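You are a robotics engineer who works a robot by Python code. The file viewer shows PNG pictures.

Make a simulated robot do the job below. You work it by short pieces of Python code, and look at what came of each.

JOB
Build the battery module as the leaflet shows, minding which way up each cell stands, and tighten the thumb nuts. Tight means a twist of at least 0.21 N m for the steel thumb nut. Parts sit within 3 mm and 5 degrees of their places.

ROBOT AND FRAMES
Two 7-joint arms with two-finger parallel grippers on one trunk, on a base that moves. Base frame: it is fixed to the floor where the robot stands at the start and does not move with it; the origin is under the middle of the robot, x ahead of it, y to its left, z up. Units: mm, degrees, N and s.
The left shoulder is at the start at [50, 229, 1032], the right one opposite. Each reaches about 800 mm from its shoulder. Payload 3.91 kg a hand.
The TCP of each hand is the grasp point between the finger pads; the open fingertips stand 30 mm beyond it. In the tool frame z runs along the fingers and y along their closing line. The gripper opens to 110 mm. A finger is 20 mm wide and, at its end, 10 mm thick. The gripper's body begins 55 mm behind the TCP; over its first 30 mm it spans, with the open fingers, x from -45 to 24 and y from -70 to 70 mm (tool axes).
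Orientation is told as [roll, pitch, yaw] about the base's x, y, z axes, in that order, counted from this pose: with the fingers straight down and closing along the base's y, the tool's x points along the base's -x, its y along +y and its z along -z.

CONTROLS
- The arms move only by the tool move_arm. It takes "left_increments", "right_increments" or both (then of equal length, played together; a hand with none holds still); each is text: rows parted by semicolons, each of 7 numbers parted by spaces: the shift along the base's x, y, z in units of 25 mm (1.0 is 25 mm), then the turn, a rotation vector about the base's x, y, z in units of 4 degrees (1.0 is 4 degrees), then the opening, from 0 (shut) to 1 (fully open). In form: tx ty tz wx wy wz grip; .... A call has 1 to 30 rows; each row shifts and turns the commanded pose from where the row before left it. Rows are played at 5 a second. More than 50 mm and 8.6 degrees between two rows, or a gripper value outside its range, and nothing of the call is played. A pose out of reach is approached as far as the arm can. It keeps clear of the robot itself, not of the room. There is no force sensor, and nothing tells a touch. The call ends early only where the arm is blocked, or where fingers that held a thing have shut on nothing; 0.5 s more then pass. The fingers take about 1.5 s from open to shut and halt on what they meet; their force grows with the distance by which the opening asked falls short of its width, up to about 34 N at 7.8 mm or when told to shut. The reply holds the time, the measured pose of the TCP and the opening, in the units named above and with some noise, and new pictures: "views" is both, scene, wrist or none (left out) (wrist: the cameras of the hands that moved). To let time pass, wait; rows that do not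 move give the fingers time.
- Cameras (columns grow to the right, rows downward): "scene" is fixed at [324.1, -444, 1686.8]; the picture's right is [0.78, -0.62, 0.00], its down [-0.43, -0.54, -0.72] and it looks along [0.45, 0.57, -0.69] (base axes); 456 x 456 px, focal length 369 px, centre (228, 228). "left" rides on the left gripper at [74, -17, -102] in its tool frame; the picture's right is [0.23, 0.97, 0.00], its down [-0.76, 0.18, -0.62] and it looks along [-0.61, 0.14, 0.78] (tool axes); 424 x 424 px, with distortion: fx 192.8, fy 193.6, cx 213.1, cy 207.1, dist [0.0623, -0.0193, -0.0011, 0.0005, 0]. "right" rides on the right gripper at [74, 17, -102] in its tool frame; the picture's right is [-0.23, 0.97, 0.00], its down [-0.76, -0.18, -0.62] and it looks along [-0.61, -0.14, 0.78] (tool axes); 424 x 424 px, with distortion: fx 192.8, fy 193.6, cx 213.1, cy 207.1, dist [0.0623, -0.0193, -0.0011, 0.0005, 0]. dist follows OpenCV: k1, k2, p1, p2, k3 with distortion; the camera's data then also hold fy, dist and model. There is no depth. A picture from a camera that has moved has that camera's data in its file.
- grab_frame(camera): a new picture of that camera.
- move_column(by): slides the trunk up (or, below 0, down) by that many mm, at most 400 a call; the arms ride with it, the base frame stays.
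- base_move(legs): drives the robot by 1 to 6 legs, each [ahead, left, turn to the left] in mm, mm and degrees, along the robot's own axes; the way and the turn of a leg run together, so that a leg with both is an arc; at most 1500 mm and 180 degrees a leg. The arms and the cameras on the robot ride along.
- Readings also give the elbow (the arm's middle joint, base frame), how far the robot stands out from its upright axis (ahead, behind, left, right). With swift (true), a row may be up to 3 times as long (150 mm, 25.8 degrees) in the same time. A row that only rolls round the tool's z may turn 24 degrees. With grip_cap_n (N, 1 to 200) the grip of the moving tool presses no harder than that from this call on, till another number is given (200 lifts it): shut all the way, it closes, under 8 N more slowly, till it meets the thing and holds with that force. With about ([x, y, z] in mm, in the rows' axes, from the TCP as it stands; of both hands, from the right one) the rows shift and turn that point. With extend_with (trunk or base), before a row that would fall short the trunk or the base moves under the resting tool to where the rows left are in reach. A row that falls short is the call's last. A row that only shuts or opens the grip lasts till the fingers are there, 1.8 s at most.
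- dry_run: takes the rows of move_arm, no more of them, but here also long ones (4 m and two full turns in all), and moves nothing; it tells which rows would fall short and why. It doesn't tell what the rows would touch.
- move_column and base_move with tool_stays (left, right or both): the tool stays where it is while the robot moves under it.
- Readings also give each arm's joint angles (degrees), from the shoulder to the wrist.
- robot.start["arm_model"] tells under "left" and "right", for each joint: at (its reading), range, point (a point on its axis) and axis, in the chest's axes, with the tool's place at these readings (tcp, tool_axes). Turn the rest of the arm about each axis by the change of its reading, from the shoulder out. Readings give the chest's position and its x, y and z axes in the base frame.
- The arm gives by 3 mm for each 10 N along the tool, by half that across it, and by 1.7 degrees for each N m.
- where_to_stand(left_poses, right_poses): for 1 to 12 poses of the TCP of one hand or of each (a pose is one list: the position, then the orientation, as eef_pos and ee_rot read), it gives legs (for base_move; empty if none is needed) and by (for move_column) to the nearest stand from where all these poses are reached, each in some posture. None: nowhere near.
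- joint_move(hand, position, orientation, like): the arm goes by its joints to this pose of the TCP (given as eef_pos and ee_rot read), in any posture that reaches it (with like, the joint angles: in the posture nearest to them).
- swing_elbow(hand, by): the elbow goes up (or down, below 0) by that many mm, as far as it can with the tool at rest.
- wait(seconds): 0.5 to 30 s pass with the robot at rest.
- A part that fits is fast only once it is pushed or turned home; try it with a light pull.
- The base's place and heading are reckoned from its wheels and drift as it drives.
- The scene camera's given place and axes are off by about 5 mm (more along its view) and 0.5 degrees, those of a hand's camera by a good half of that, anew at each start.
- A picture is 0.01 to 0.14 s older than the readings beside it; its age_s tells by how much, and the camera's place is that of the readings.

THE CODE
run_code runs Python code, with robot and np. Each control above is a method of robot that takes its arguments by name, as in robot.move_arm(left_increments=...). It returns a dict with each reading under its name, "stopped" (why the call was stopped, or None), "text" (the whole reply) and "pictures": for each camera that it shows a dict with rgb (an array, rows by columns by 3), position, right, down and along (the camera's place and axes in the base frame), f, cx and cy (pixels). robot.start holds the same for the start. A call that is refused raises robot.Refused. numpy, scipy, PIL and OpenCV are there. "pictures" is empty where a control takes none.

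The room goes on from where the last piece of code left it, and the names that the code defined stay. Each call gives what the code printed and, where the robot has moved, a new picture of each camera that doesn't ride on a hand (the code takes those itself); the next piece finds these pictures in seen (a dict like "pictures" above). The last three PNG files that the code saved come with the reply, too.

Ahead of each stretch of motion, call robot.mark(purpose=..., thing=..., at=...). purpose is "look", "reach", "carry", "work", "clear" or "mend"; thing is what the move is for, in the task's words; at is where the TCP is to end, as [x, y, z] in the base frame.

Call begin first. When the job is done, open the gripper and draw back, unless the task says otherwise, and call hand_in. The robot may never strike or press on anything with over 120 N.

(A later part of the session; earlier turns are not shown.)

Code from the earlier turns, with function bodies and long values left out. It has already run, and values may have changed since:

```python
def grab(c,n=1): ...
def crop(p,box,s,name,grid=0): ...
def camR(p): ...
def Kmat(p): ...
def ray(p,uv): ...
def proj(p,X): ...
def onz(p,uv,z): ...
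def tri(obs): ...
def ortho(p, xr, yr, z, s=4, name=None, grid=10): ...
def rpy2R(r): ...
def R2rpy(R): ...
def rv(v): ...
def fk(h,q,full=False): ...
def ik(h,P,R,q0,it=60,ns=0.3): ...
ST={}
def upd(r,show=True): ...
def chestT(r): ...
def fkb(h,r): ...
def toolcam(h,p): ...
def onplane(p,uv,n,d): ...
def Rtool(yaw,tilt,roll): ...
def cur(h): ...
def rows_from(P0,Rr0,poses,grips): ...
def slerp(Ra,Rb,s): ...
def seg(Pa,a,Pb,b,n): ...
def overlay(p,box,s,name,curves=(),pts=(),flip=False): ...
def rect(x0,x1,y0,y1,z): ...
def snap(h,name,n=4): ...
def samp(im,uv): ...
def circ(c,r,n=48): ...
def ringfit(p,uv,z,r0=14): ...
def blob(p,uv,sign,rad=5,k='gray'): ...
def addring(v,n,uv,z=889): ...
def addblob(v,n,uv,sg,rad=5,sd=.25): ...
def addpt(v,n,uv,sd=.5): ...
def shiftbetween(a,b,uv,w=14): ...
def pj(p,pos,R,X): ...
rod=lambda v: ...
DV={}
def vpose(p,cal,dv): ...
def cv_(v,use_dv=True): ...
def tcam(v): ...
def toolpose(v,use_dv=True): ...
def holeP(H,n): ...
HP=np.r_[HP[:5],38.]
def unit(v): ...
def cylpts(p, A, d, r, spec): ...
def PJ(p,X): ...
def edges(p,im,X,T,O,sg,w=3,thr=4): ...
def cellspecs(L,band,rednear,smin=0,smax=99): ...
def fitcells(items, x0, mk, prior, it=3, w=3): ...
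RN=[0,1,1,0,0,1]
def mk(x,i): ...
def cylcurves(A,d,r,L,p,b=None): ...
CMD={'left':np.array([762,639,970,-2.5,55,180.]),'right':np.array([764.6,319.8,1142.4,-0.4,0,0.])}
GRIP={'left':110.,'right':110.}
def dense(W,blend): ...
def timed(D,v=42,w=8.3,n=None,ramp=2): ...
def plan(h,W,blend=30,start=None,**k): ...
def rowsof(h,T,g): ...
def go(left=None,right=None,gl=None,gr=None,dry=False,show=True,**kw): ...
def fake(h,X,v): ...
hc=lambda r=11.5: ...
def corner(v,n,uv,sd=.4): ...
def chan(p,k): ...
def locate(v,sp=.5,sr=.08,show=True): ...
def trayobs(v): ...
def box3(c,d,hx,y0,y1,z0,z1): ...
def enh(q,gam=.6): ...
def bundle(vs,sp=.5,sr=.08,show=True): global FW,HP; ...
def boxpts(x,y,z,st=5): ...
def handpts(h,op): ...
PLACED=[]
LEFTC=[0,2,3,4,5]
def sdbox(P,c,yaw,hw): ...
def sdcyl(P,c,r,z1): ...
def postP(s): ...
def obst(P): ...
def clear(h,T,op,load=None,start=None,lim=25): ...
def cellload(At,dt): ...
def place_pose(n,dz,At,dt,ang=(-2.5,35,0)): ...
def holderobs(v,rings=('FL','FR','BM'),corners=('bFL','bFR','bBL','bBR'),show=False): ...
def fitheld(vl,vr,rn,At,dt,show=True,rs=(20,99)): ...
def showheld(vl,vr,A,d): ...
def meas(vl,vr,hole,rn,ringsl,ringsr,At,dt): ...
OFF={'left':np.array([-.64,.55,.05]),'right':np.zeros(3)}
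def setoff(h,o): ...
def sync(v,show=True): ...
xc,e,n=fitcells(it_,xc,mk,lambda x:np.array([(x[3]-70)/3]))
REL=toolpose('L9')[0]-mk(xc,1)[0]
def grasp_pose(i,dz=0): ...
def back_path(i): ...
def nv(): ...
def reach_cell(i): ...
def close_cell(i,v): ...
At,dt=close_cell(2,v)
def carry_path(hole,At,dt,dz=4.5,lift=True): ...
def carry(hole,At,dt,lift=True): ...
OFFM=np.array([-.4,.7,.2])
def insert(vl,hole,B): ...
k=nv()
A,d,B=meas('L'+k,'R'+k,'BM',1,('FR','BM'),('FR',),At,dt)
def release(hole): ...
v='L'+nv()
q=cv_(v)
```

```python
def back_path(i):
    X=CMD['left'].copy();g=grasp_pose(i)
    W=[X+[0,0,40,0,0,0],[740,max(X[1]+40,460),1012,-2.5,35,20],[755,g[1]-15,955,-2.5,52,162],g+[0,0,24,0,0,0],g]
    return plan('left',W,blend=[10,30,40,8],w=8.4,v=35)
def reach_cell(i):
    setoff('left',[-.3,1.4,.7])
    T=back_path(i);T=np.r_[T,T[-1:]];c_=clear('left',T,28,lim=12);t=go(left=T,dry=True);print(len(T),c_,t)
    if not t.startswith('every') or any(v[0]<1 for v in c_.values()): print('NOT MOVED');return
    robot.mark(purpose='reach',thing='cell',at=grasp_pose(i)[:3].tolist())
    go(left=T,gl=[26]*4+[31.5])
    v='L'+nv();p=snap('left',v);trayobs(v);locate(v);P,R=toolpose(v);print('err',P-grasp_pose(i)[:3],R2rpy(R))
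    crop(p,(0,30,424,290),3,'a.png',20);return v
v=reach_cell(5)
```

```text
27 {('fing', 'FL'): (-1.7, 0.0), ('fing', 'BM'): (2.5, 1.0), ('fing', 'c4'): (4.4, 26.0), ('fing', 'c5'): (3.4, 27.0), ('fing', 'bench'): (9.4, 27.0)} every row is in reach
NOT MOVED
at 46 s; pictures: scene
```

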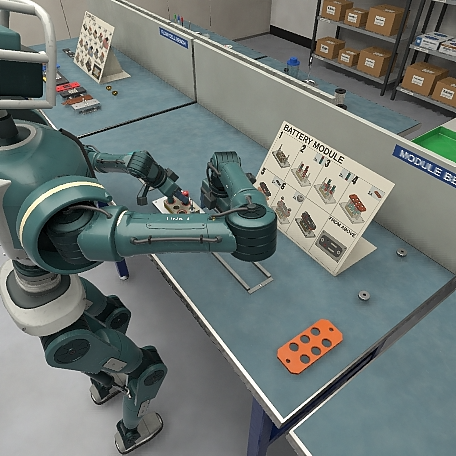

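```python
def reach_cell(i,dx=0):
    setoff('left',[-.3,1.4,.7])
    T=back_path(i);T=np.r_[T,T[-1:]];c_=clear('left',T,26,lim=12);t=go(left=T,dry=True);print(len(T),c_,t)
    if not t.startswith('every') or any(v[0]<1 and v[1]>.5 for v in c_.values()): print('NOT MOVED');return
    robot.mark(purpose='reach',thing='cell',at=grasp_pose(i)[:3].tolist())
    go(left=T,gl=[26]*4+[31.5])
    v='L'+nv();p=snap('left',v);trayobs(v);locate(v);P,R=toolpose(v);print('err',P-grasp_pose(i)[:3],R2rpy(R))
    crop(p,(0,30,424,290),3,'a.png',20);return v
v=reach_cell(5)
```

```text
27 {('fing', 'FL'): (-1.0, 0.0), ('fing', 'BM'): (1.5, 1.0), ('fing', 'c4'): (5.0, 26.0), ('fing', 'c5'): (2.4, 27.0), ('fing', 'bench'): (9.4, 27.0)} every row is in reach
t 51.4 stopped None
left [767.4, 808.1, 888.2] [0.2, 55.0, 177.6] 31.7 [42.0, 91.2, -88.6, 103.7, -47.9, -15.6, -44.6] [410.9, 863.0, 1211.5]
locate L21 [ 0.14  0.34  0.14  0.02 -0.02  0.02] {'tBL': [-0.2, -0.1]}
err [ 0.86 -1.67 -0.87] [  0.29  55.02 177.67]
at 51 s; pictures: scene, a.png
```

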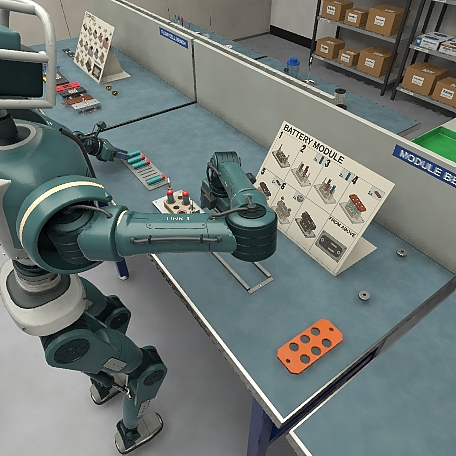

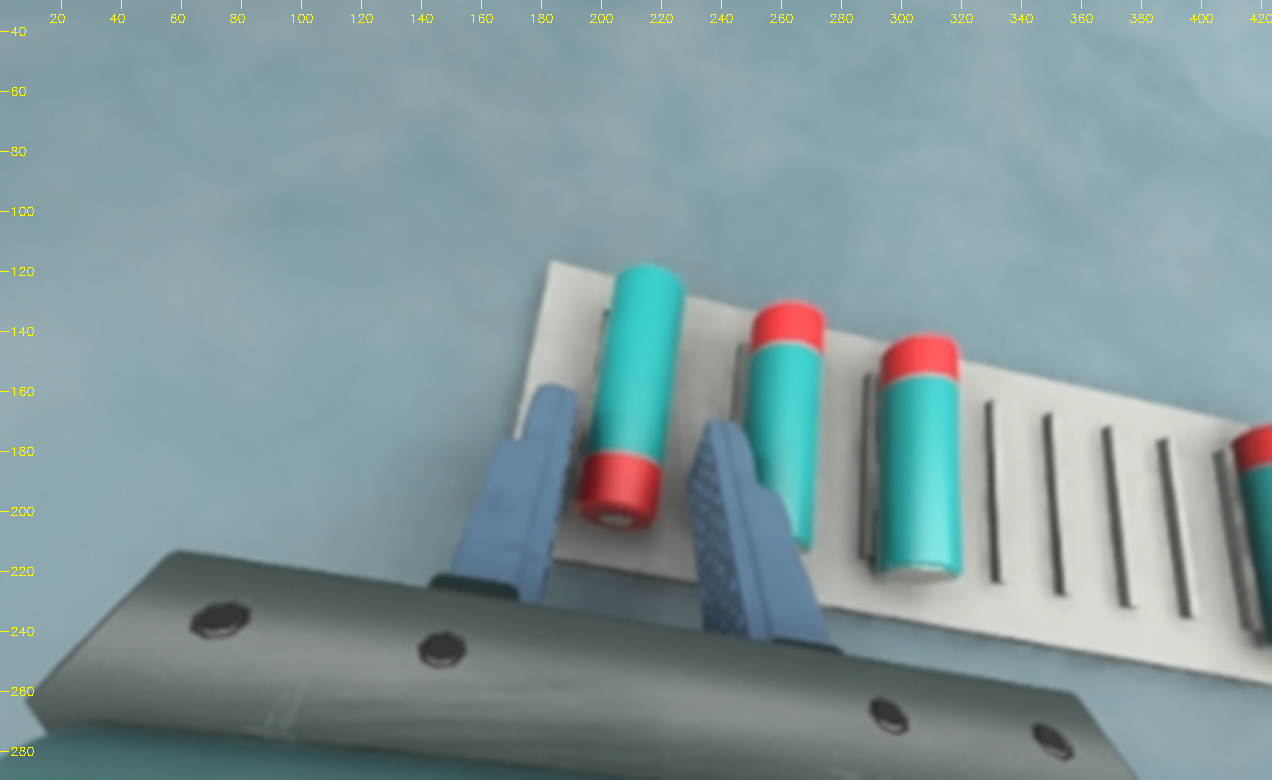

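```python
def locate_cells(v,i):
    q=cv_(v)
    def mks(x,j):
        A,d,r,L,b=mk(xc,j);return A+x[:3],d,r+x[3],L+x[4],b+(0 if RN[j] else x[4])
    its=[(q,j,RN[j],0 if abs(j-i)!=1 else 30,99) for j in LEFTC if abs(j-i)<=3]
    x,e,n=fitcells(its,np.zeros(5),mks,lambda x:x/[.8,.8,.8,.3,.5])
    DV[v]=DV.get(v,np.zeros(6))-np.r_[x[:3],0,0,0];print('cells shift',x,e,n)
locate_cells(v,5);print(toolpose(v)[0]-grasp_pose(5)[:3])
def close_cell(i,v):
    P,R=toolpose(v);e=P-grasp_pose(i)[:3];sync(v)
    if e[2]<-.5 or e[2]>1.5 or abs(e[1])>1.2 or abs(e[0])>1.8:
        setoff('left',.6*OFF['left']+.4*np.array([0,1,.6]))
        g=grasp_pose(i);go(left=[g,g,g],gl=[GRIP['left']]*2+[0])
    else: go(left=[CMD['left']],gl=0)
    v='L'+nv();p=snap('left',v);trayobs(v);locate(v);locate_cells(v,i);P,R=toolpose(v);print('err',P-grasp_pose(i)[:3],R2rpy(R))
    A,dd,*_=mk(xc,i);At=R.T@(A-P);dt=R.T@dd;At[1]=.5;dt[1]=-.008;dt=unit(dt);At=At+[-.3,0,1.3];print('At',At,dt*100)
    crop(p,(130,100,300,250),5,'a.png',10)
    return At,dt
At,dt=close_cell(5,v)
```

```text
cells shift [-0.27  0.12  0.55 -0.09 -0.13] 0.15664193591992864 175
[ 1.13 -1.79 -1.42]
sync L21 OFF [ 0.83 -0.39 -0.72] [-0.17 -0.01 -0.07]
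t 52.7 stopped None
left [766.7, 811.5, 888.5] [0.1, 54.9, 177.6] 19.7 [42.0, 91.6, -88.6, 103.7, -48.8, -15.3, -43.7] [409.6, 864.2, 1215.4]
locate L22 [ 0.12  0.61  0.13  0.04 -0.02  0.03] {'tBL': [-0.3, -0.1]}
cells shift [-0.71  0.18  1.32 -0.09 -0.19] 0.1814077374300381 172
err [-0.05  0.24 -0.64] [  0.14  55.   177.61]
At [-14.22   0.5   17.52] [57.35 -0.8  81.91]
at 53 s; pictures: scene, a.png
```

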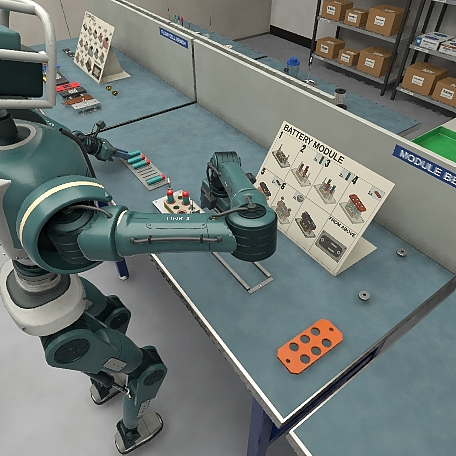

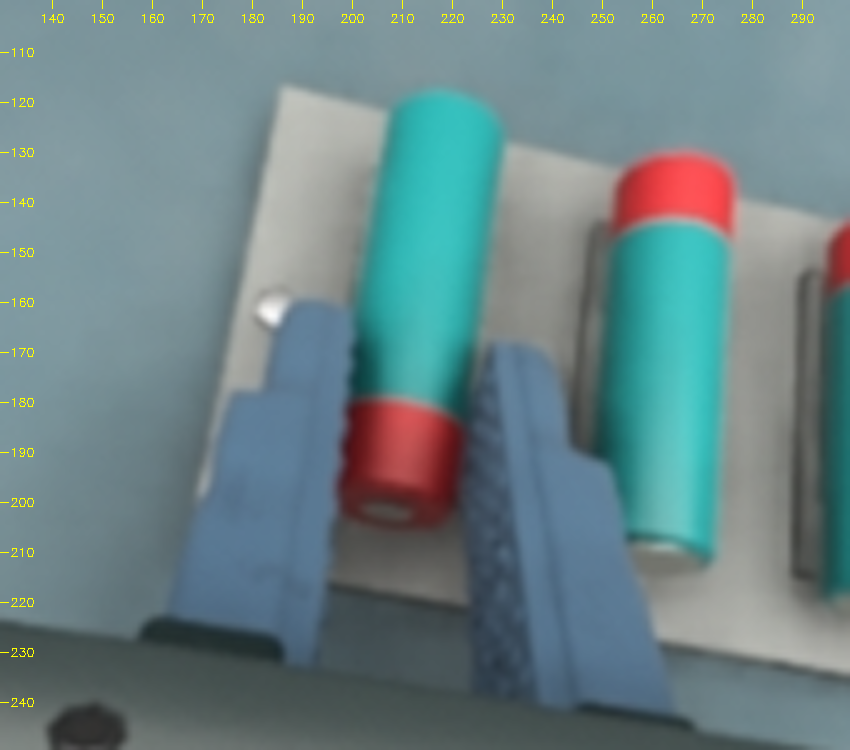

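```python
LEFTC.remove(5)
if carry('FR',At,dt):
    k=nv();A,d,B=meas('L'+k,'R'+k,'FR',1,('FL','FR','BM'),('FL','BM'),At,dt)
```

```text
29 {('fing', 'bench'): (9.9, 0.0), ('fing', 'c4'): (8.3, 0.0), ('load', 'bench'): (3.1, 0.0), ('load', 'c4'): (17.2, 2.7), ('load', 'post1'): (13.7, 20.7), ('load', 'FL'): (12.7, 21.3), ('load', 'post-1'): (21.0, 25.7), ('fing', 'post-1'): (16.7, 26.0), ('load', 'holder'): (4.2, 27.0)} every row is in reach
t 58.6 stopped None
left [737.2, 361.4, 970.7] [0.0, -35.1, -2.6] 19.7 [56.5, 24.3, -80.1, 126.6, 26.1, -103.4, 85.3] [644.2, 660.2, 1064.1]
locate L23 [-0.46 -0.08 -0.43 -0.02  0.05  0.02] {'FL': [-0.2, -0.1], 'FR': [0.0, 0.0], 'BM': [0.1, -0.0], 'bFL': [0.1, -0.1]}
locate R23 [ 0.32 -0.43  0.02 -0.02 -0.04 -0.03] {'BM': [-0.1, 0.3], 'bBL': [-0.1, -0.2], 'bFR': [-0.2, -0.1], 'bBR': [-0.1, -0.0], 'railL': [0.3, -0.0]}
held [758.16 360.41 963.88   0.     0.     9.28   9.12  69.5   69.98] res 0.2 106 tilt deg [0.28 0.14] 
 bottom [758.49 360.58 895.58] predicted [757.4  360.28 895.93] in tool [-14.7    0.17  18.27] [57.06  0.19 82.12]
offset [1.37 1.12 6.9 ] tool [735.65 361.26 970.39] [735.44 360.45 967.67  -2.5   35.     0.  ]
at 59 s; pictures: scene, a.png, b.png
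```

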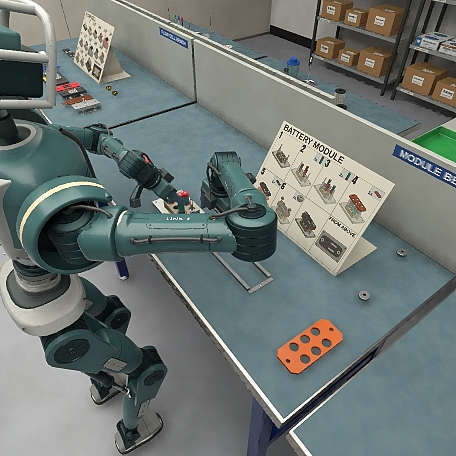

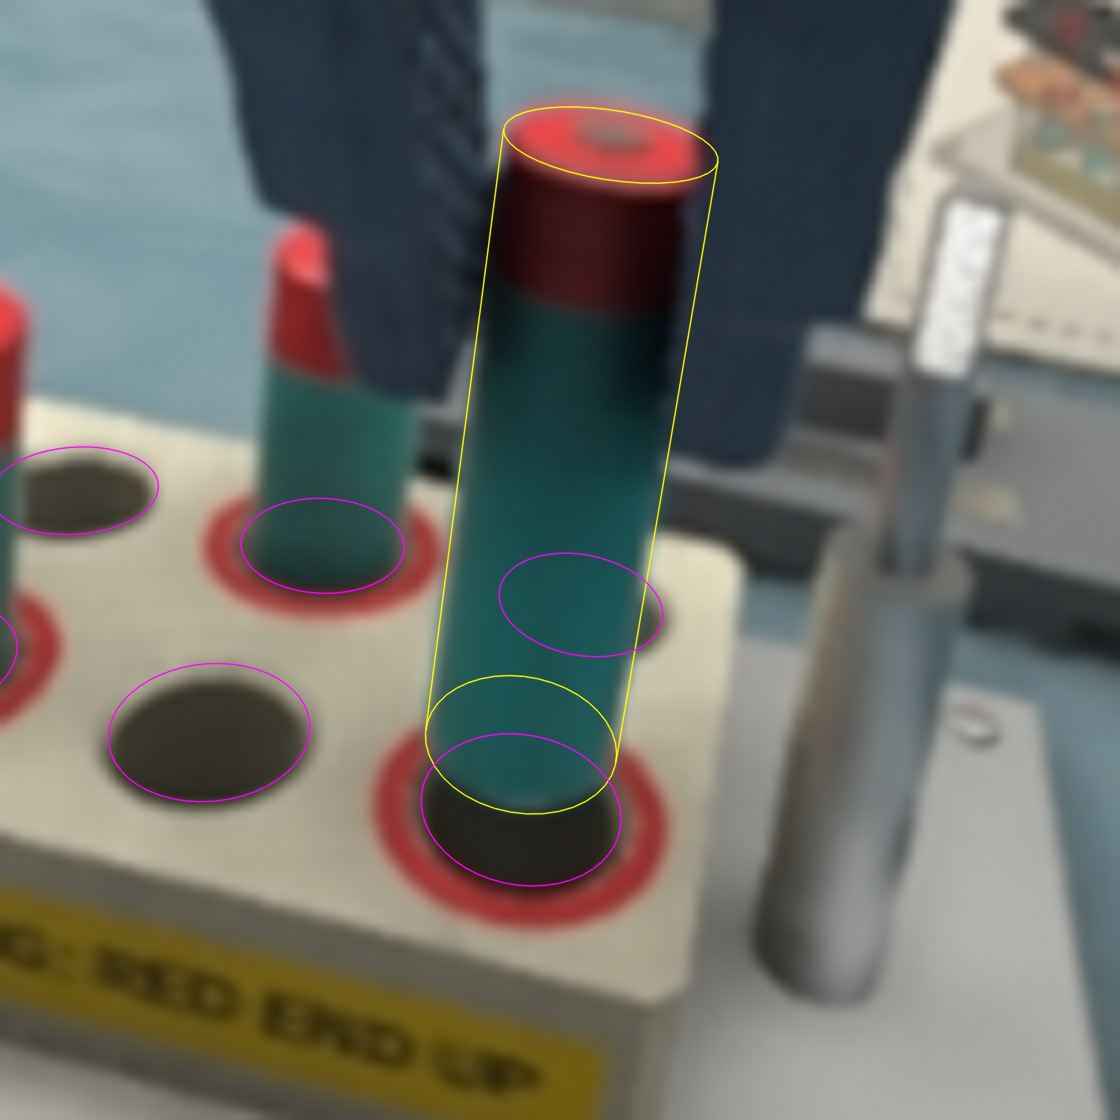

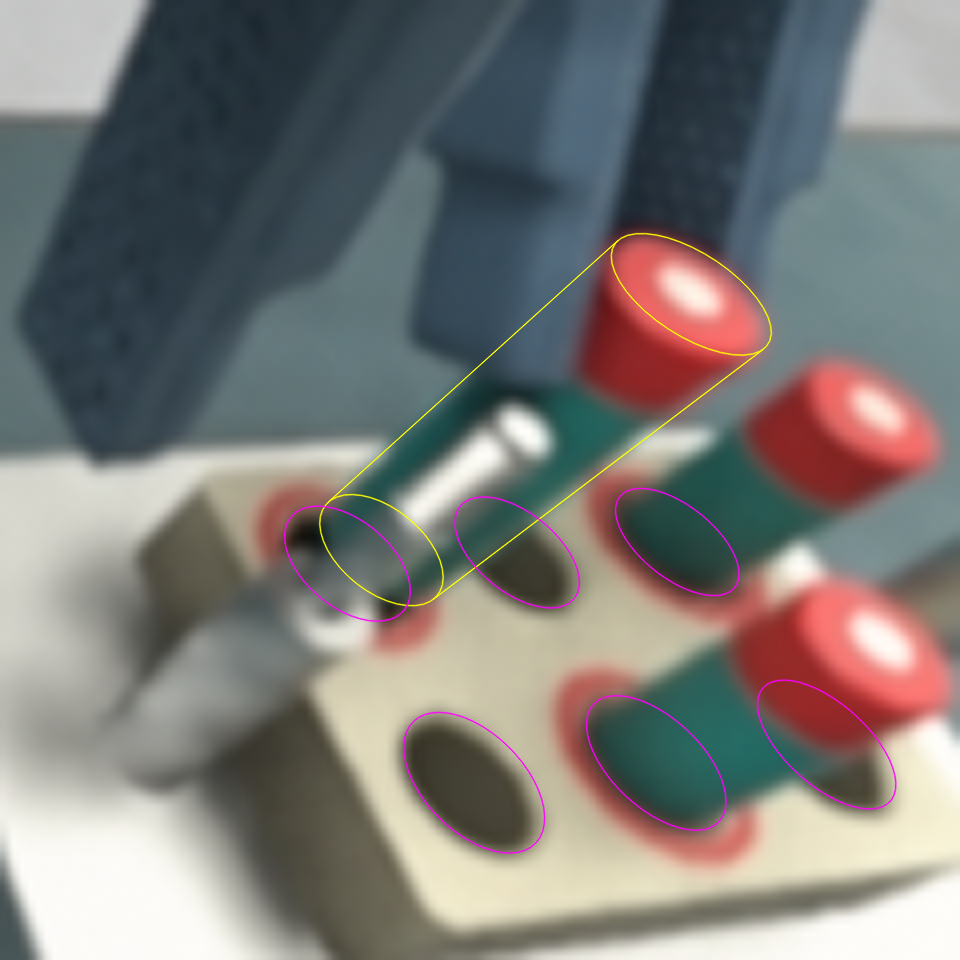

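```python
def insert(vl,hole,B,depth=26):
    sync(vl);e=holeP(HP,hole)-B;X=CMD['left']+[e[0],e[1],0,0,0,0];h=-e[2]
    setoff('left',OFF['left']+(OFFM-OFF['left'])*[.25,.25,.6])
    zs=[max(h-2.5,0)*.6,max(h-1,.3),h+2,h+7,h+14,h+depth-5.5,h+depth-1.5,h+depth]
    go(left=[X+[0,0,-z,0,0,0] for z in zs])
insert('L'+k,'FR',B-[.2,0,0])
k=nv();A,d,B=meas('L'+k,'R'+k,'FR',1,('FL','FR','BM'),('FL','BM'),At,dt)
```

```text
sync L23 OFF [-0.29  1.31  3.12] [ 0.04 -0.06 -0.09]
t 60.6 stopped None
left [734.6, 360.7, 937.6] [-0.2, -35.5, -2.5] 19.7 [53.3, 25.0, -83.3, 124.3, 20.9, -99.3, 85.8] [632.1, 663.2, 1050.2]
locate L24 [-0.48  0.01 -0.73 -0.03  0.06  0.03] {'FL': [-0.2, -0.2], 'FR': [0.2, 0.0], 'bFL': [0.1, -0.2]}
locate R24 [ 0.3  -0.52  0.11 -0.01 -0.04 -0.01] {'FL': [-0.1, 0.4], 'BM': [-0.1, 0.2], 'bBL': [-0.1, -0.3], 'bFR': [0.2, -0.3], 'bBR': [-0.2, -0.0], 'railL': [0.3, -0.0]}
held [757.8  359.83 930.27   0.01  -0.01   8.87   9.05  67.5   67.5 ] res 0.19 55 tilt deg [ 0.37 -0.34] 
 bottom [758.25 359.43 861.97] predicted [756.05 359.27 863.09] in tool [-15.32   0.47  19.67] [57.29 -0.39 81.96]
offset [  1.14  -0.03 -26.71] tool [733.93 360.46 937.45] [734.47 360.14 937.49  -2.5   35.     0.  ]
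at 61 s; pictures: scene, a.png, b.png
```

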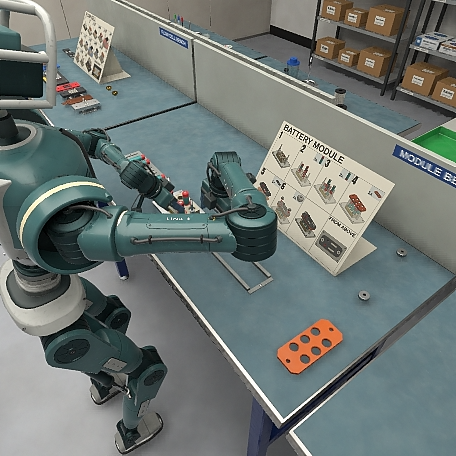

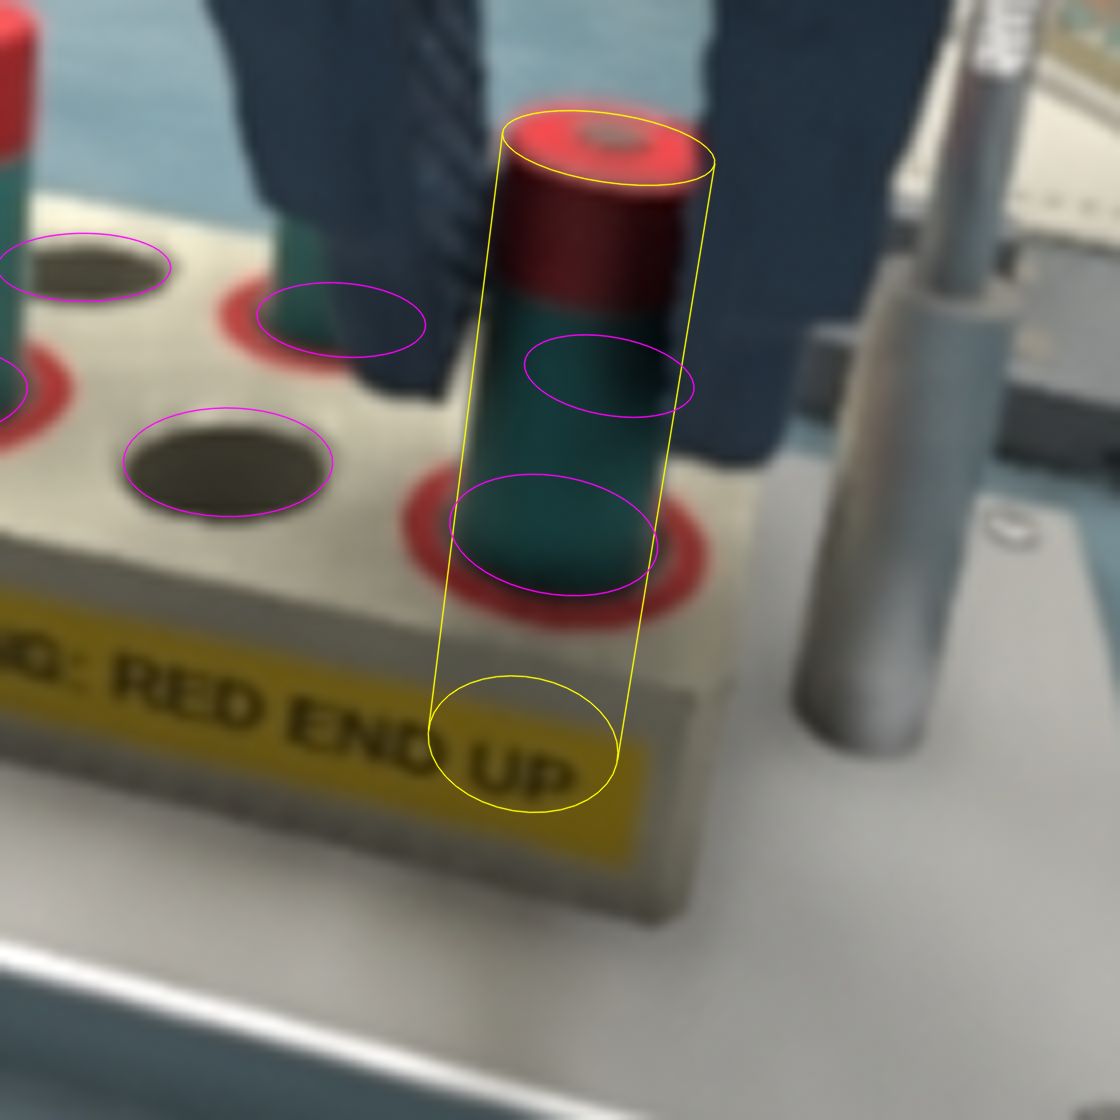

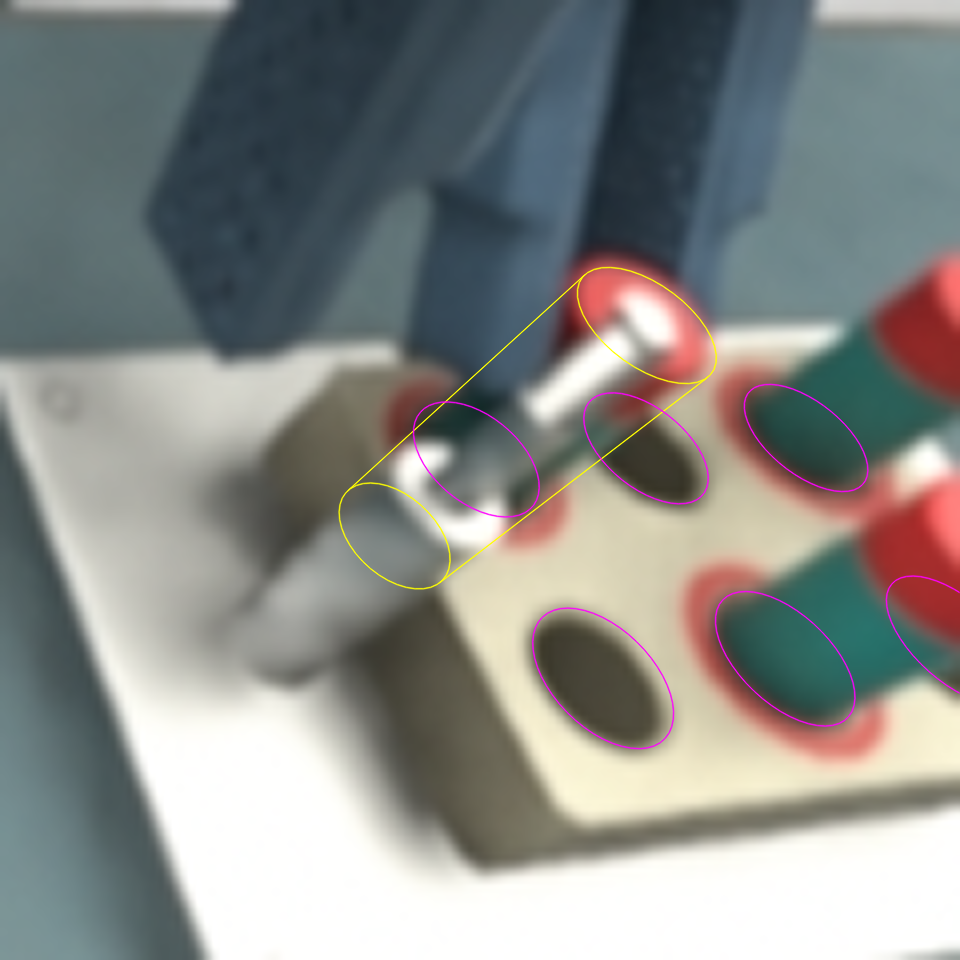

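```python
release('FR');REL[0]-=1.5
v=reach_cell(0)
if v: locate_cells(v,0);print(toolpose(v)[0]-grasp_pose(0)[:3])
```

```text
t 61.2 stopped None
left [733.8, 361.2, 937.1] [0.4, -35.0, -2.7] 25.6 [53.3, 24.9, -83.2, 124.3, 21.4, -99.6, 85.7] [633.1, 663.5, 1049.9]
27 {('fing', 'FR'): (2.4, 0.0), ('fing', 'c0'): (2.5, 27.0), ('fing', 'bench'): (9.4, 27.0)} every row is in reach
t 66.8 stopped None
left [755.8, 600.2, 888.9] [-0.3, 55.0, 177.1] 31.4 [70.2, 70.0, -121.4, 127.6, -17.6, -57.0, -71.4] [511.0, 837.5, 1168.7]
locate L25 [ 0.12 -0.22  0.13 -0.02 -0.02 -0.01] {'tBR': [0.2, -0.0], 'bBL': [-0.1, -0.0]}
err [-1.11 -0.17  1.21] [ -0.27  55.14 177.07]
cells shift [-0.35  0.35  0.51  0.09 -0.14] 0.1562082231872144 132
[-0.76 -0.52  0.7 ]
at 67 s; pictures: scene, a.png
```

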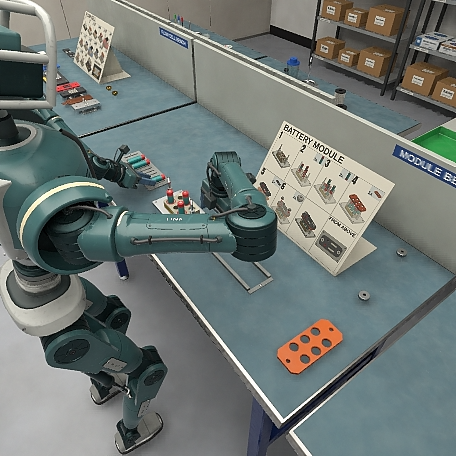

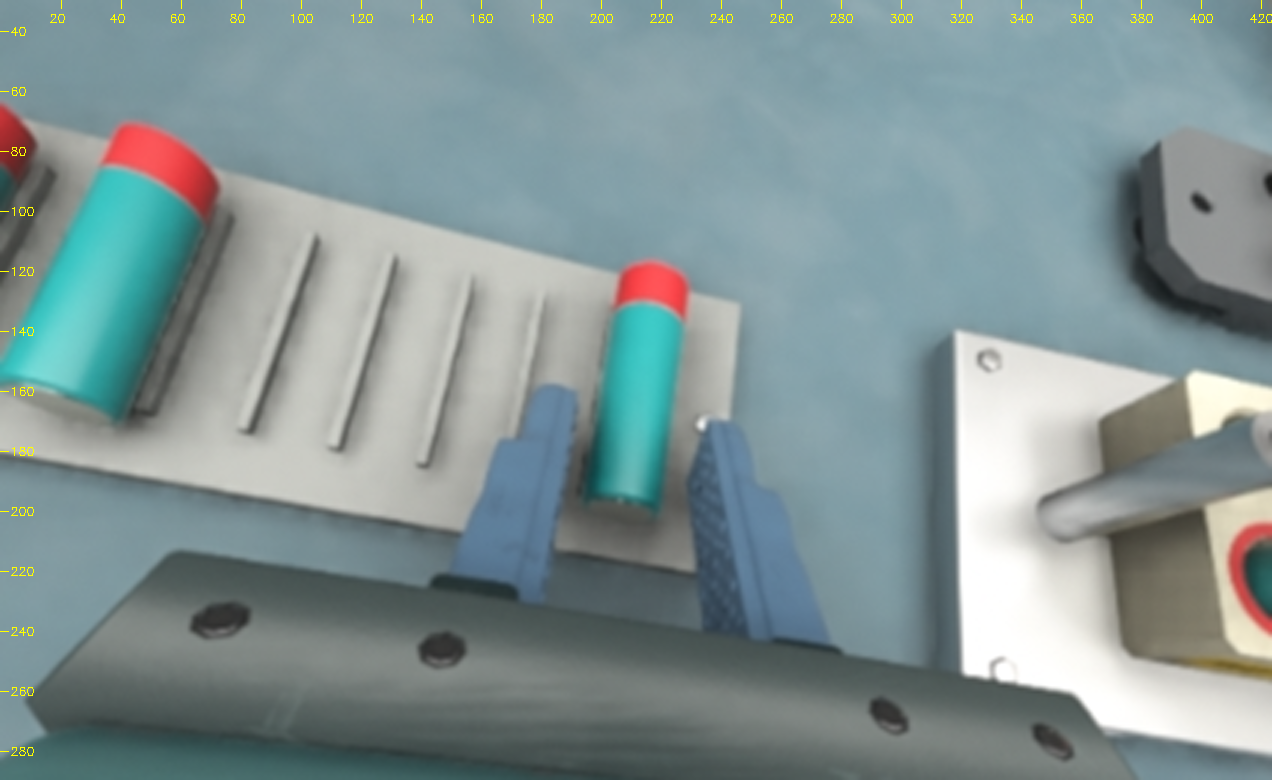

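```python
At,dt=close_cell(0,v)
if 18.5<ST['left_opening']<21:
    LEFTC.remove(0)
    if carry('BL',At,dt):
        k=nv();A,d,B=meas('L'+k,'R'+k,'BL',0,('FL','FR','BM'),('FL','BM'),At,dt)
```

```text
sync L25 OFF [-1.06  0.88  1.4 ] [ 0.15 -0.15 -0.2 ]
t 67.8 stopped None
left [756.1, 599.9, 889.0] [-0.2, 54.9, 177.3] 19.7 [70.2, 70.0, -121.3, 127.5, -17.6, -57.1, -71.4] [510.0, 831.2, 1172.0]
locate L26 [ 0.22 -0.18  0.13 -0.02 -0.02  0.  ] {'tBR': [0.3, 0.0], 'bBL': [-0.1, -0.2]}
cells shift [-0.93 -0.15  1.25  0.07 -0.18] 0.1394354651439479 124
err [ 0.21 -0.14 -0.01] [ -0.27  55.18 177.15]
At [-14.09   0.5   18.84] [57.1  -0.8  82.09]
29 {('fing', 'bench'): (9.1, 0.0), ('load', 'bench'): (1.4, 0.0), ('load', 'post1'): (11.7, 19.7), ('load', 'FL'): (12.0, 24.3), ('load', 'BM'): (15.0, 29.0), ('fing', 'post1'): (5.5, 27.0), ('load', 'holder'): (4.2, 27.0), ('fing', 'FL'): (16.9, 29.0), ('fing', 'BM'): (12.2, 29.0)} every row is in reach
t 73.7 stopped None
left [778.2, 432.9, 969.7] [0.2, -35.1, -2.6] 19.7 [60.2, 39.5, -79.3, 126.7, 31.8, -90.4, 79.3] [616.5, 733.8, 1099.6]
locate L27 [-0.08 -1.14 -0.07 -0.05  0.01 -0.02] {'FL': [-0.3, -0.2], 'FR': [-0.1, 0.1], 'BM': [0.1, 0.0]}
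locate R27 [ 0.36 -0.57  0.13 -0.01 -0.04 -0.02] {'FL': [-0.3, 0.4], 'BM': [-0.0, 0.2], 'bBL': [-0.1, -0.3], 'bFR': [0.1, -0.2], 'bBR': [-0.1, -0.1], 'railL': [0.3, -0.1]}
held [800.66 432.6  960.07   0.    -0.     9.39   9.02  67.5   67.69] res 0.25 87 tilt deg [ 0.17 -0.27] 
 bottom [800.87 432.28 891.77] predicted [800.33 432.51 892.92] in tool [-13.82   0.38  20.05] [57.02 -0.93 82.15]
offset [2.65 2.6  3.09] tool [777.85 433.2  968.59] [775.68 430.71 968.83  -2.5   35.     0.  ]
at 74 s; pictures: scene, a.png, b.png
```

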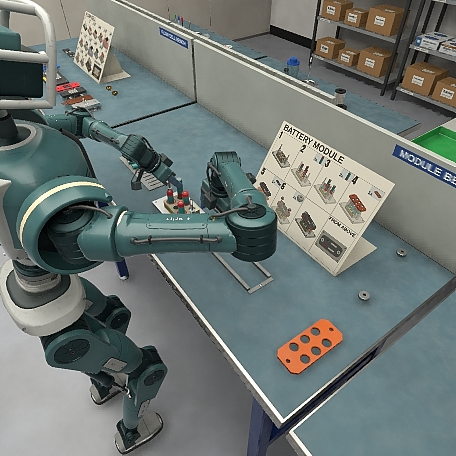

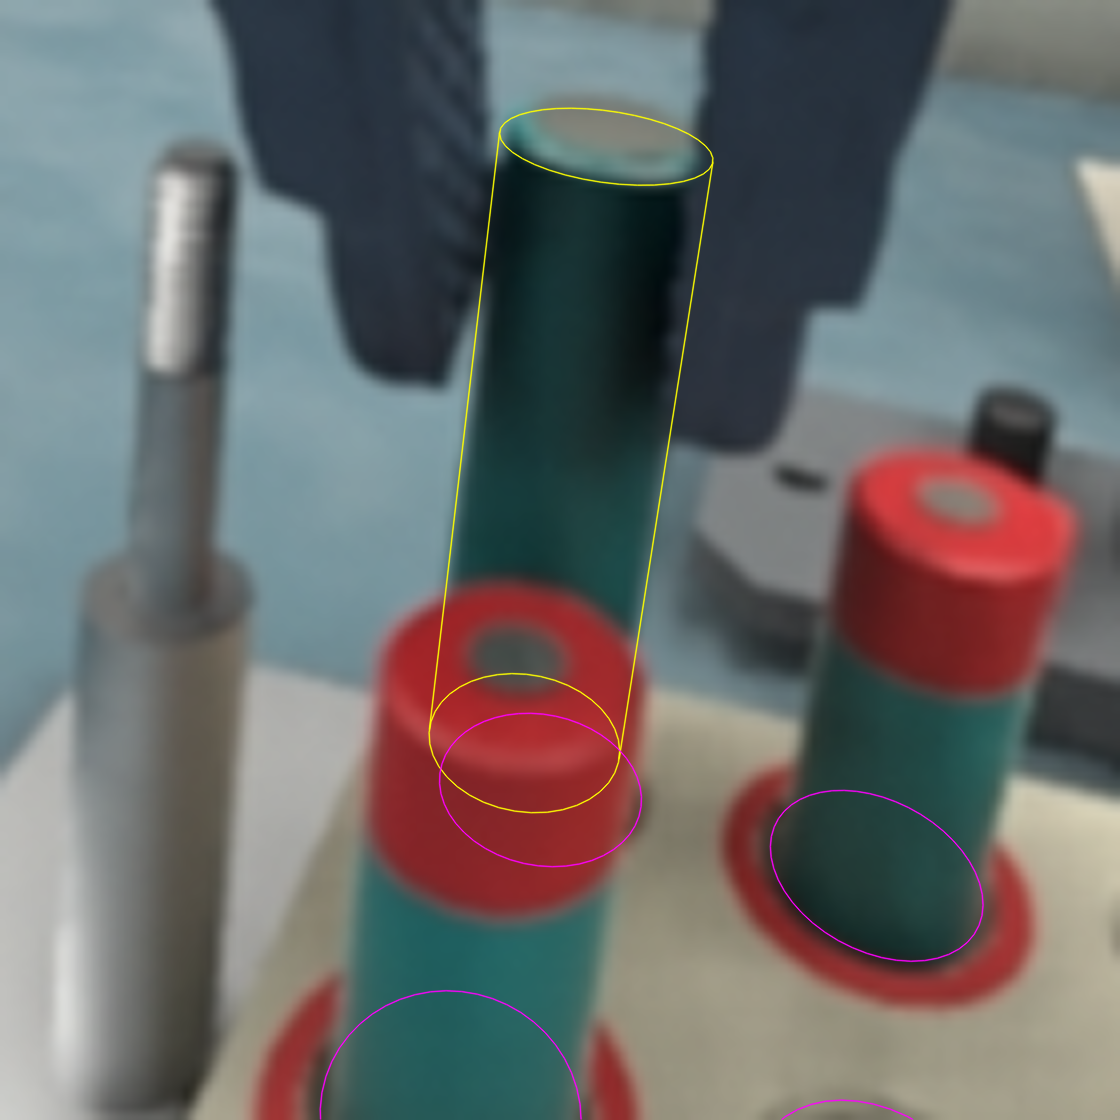

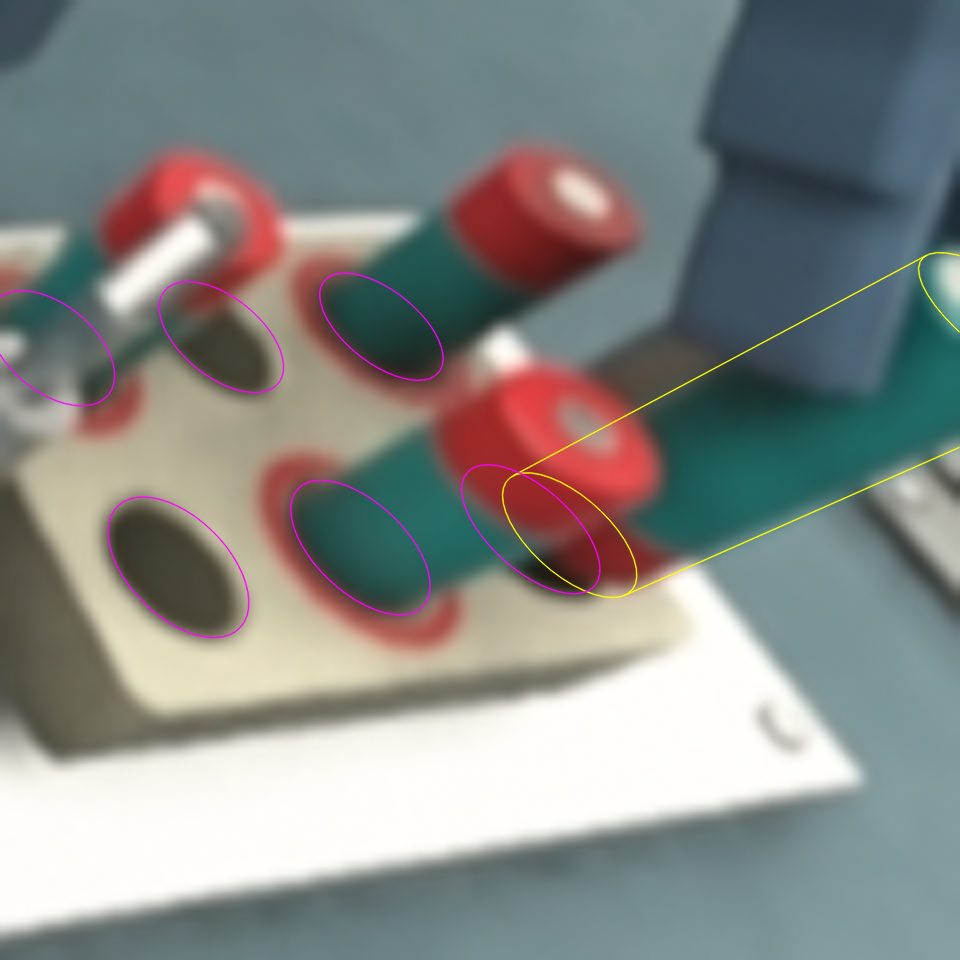

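```python
def centre(vl,hole,B,dz=2.5):
    sync(vl);e=holeP(HP,hole)-B;X=CMD['left']+[e[0],e[1],min(0,e[2]+dz),0,0,0]
    setoff('left',OFF['left']+(OFFM-OFF['left'])*.2)
    go(left=[(X+CMD['left'])/2,X])
centre('L'+k,'BL',B-[.2,0,0])
k=nv();A,d,B=meas('L'+k,'R'+k,'BL',0,('FL','FR','BM'),('FL','BM'),At,dt)
```

```text
sync L27 OFF [1.67 2.99 0.16] [ 0.28  0.04 -0.07]
t 74.5 stopped None
left [775.7, 430.0, 970.8] [0.2, -35.1, -2.6] 19.7 [60.2, 39.0, -79.3, 127.1, 31.7, -91.1, 79.7] [620.3, 729.7, 1101.5]
locate L28 [-0.86 -0.26 -0.18 -0.01  0.06  0.01] {'FL': [-0.3, -0.2], 'FR': [0.0, 0.1], 'BM': [-0.0, -0.0], 'bFL': [0.2, -0.0]}
locate R28 [ 0.33 -0.53  0.14 -0.01 -0.03 -0.02] {'FL': [-0.3, 0.4], 'BM': [-0.1, 0.2], 'bBL': [-0.0, -0.3], 'bFR': [0.1, -0.2], 'bBR': [-0.1, 0.0], 'railL': [0.3, -0.1]}
held [797.97 429.9  960.97   0.    -0.     9.42   8.99  67.5   67.54] res 0.22 81 tilt deg [ 0.15 -0.27] 
 bottom [798.15 429.58 892.68] predicted [797.31 429.79 893.94] in tool [-13.96   0.39  20.3 ] [56.95 -0.89 82.19]
offset [-0.07 -0.09  3.99] tool [774.91 430.48 969.64] [775.41 430.6  968.    -2.5   35.     0.  ]
at 75 s; pictures: scene, a.png, b.png
```

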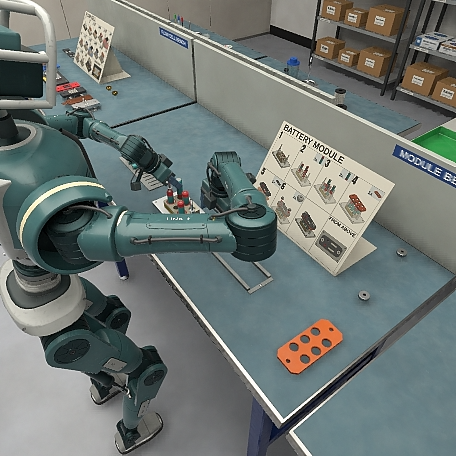

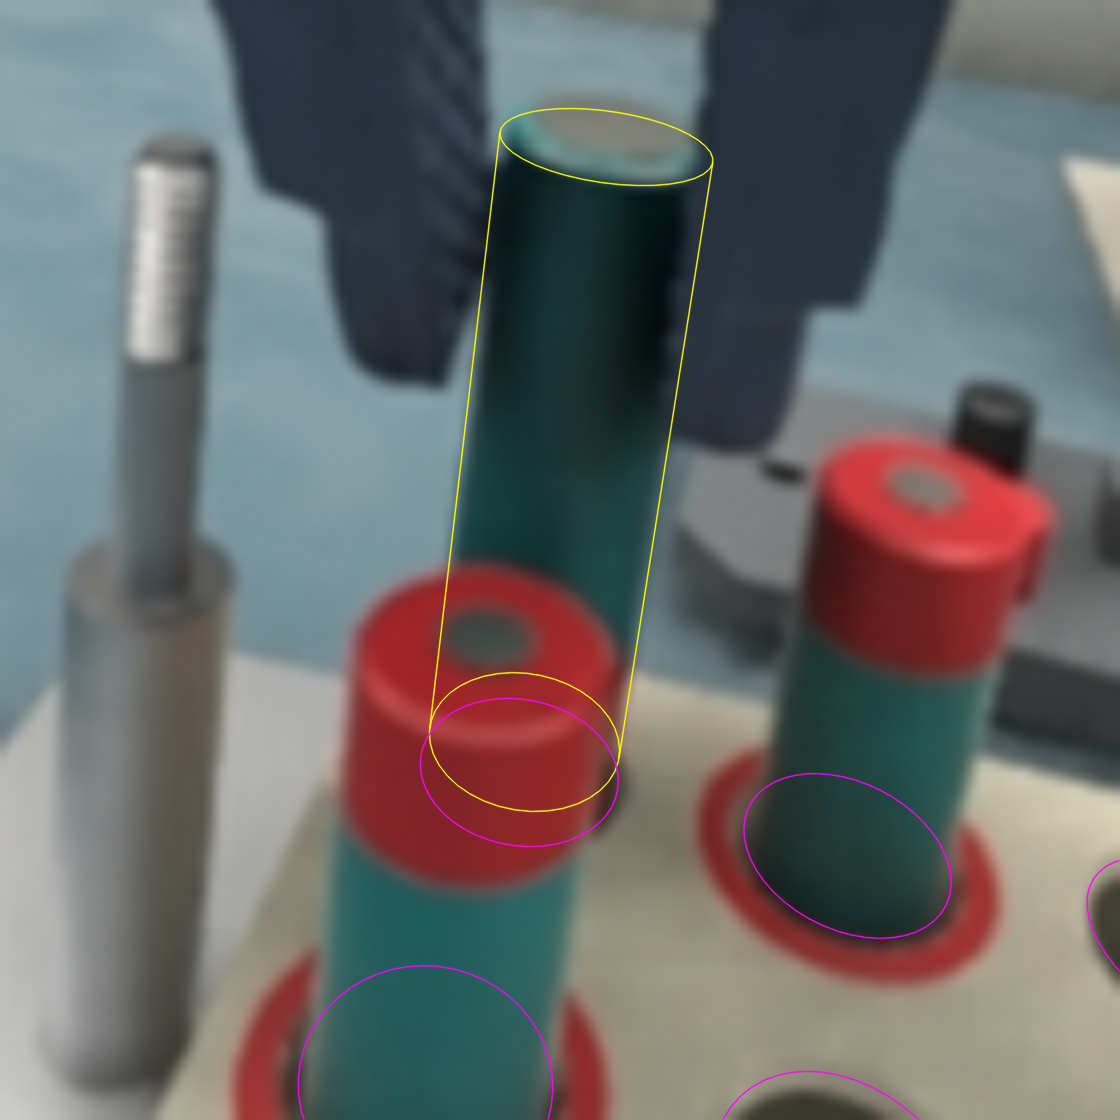

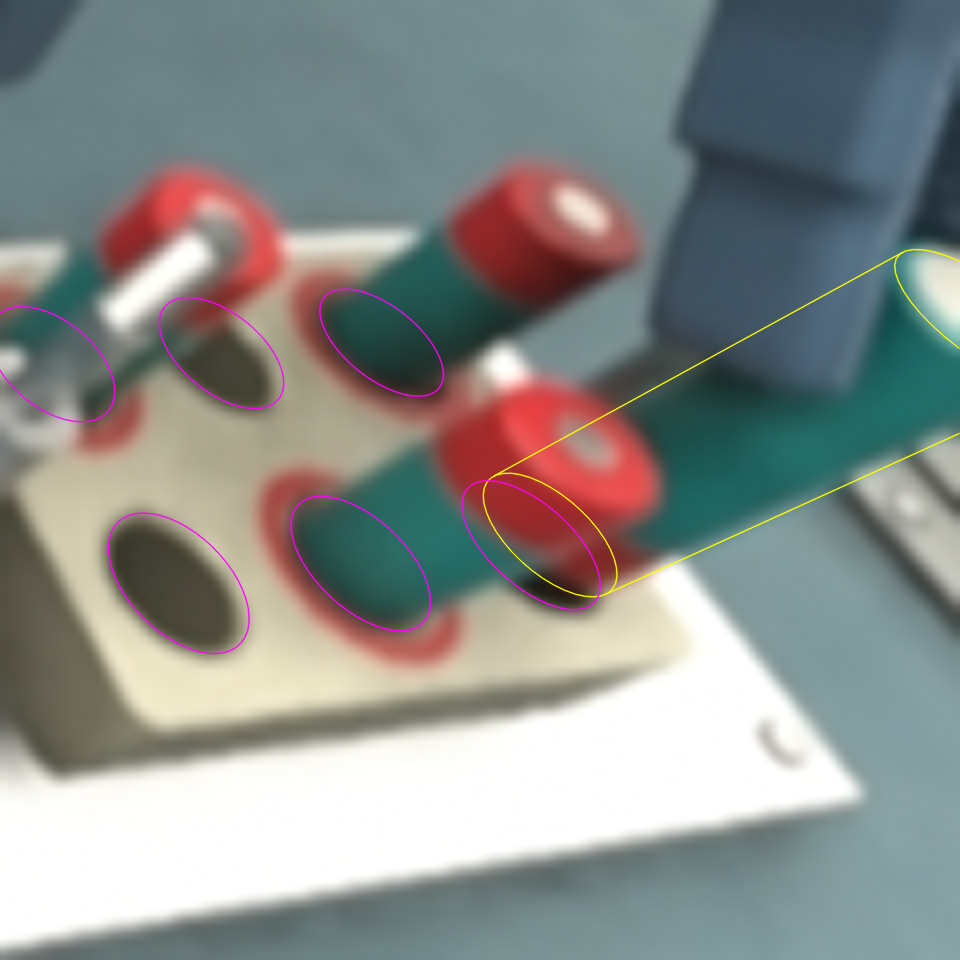

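```python
OFFM=np.array([0,1.1,.8])
insert('L'+k,'BL',B,depth=25.8)
k=nv();A,d,B=meas('L'+k,'R'+k,'BL',0,('FL','FR','BM'),('FL','BM'),At,dt)
```

```text
sync L28 OFF [0.76 2.42 1.8 ] [ 0.26  0.11 -0.01]
t 76.5 stopped None
left [775.3, 428.9, 939.6] [0.4, -35.3, -2.8] 19.7 [56.9, 38.8, -81.6, 124.8, 26.9, -88.1, 80.3] [615.2, 731.5, 1086.4]
locate L29 [-0.19 -0.18 -1.16 -0.03  0.05  0.04] {'FL': [-0.4, -0.3], 'FR': [0.3, 0.2], 'BM': [0.1, -0.1], 'bFL': [-0.0, -0.2]}
locate R29 [ 0.3  -0.48  0.01 -0.02 -0.04 -0.02] {'BM': [-0.1, 0.3], 'bBL': [-0.1, -0.2], 'bFR': [0.0, -0.2], 'bBR': [-0.1, 0.1], 'railL': [0.2, -0.1]}
held [796.39 429.92 928.15  -0.     0.04   9.45  10.03  67.5   67.74] res 0.26 48 tilt deg [-0.02  2.18] 
 bottom [796.37 432.52 859.89] predicted [797.11 429.54 864.64] in tool [-11.08   0.68  22.59] [57.75  3.19 81.58]
offset [ -1.85   2.84 -28.79] tool [774.31 430.13 940.22] [774.98 430.58 939.84  -2.5   35.     0.  ]
at 77 s; pictures: scene, a.png, b.png
```

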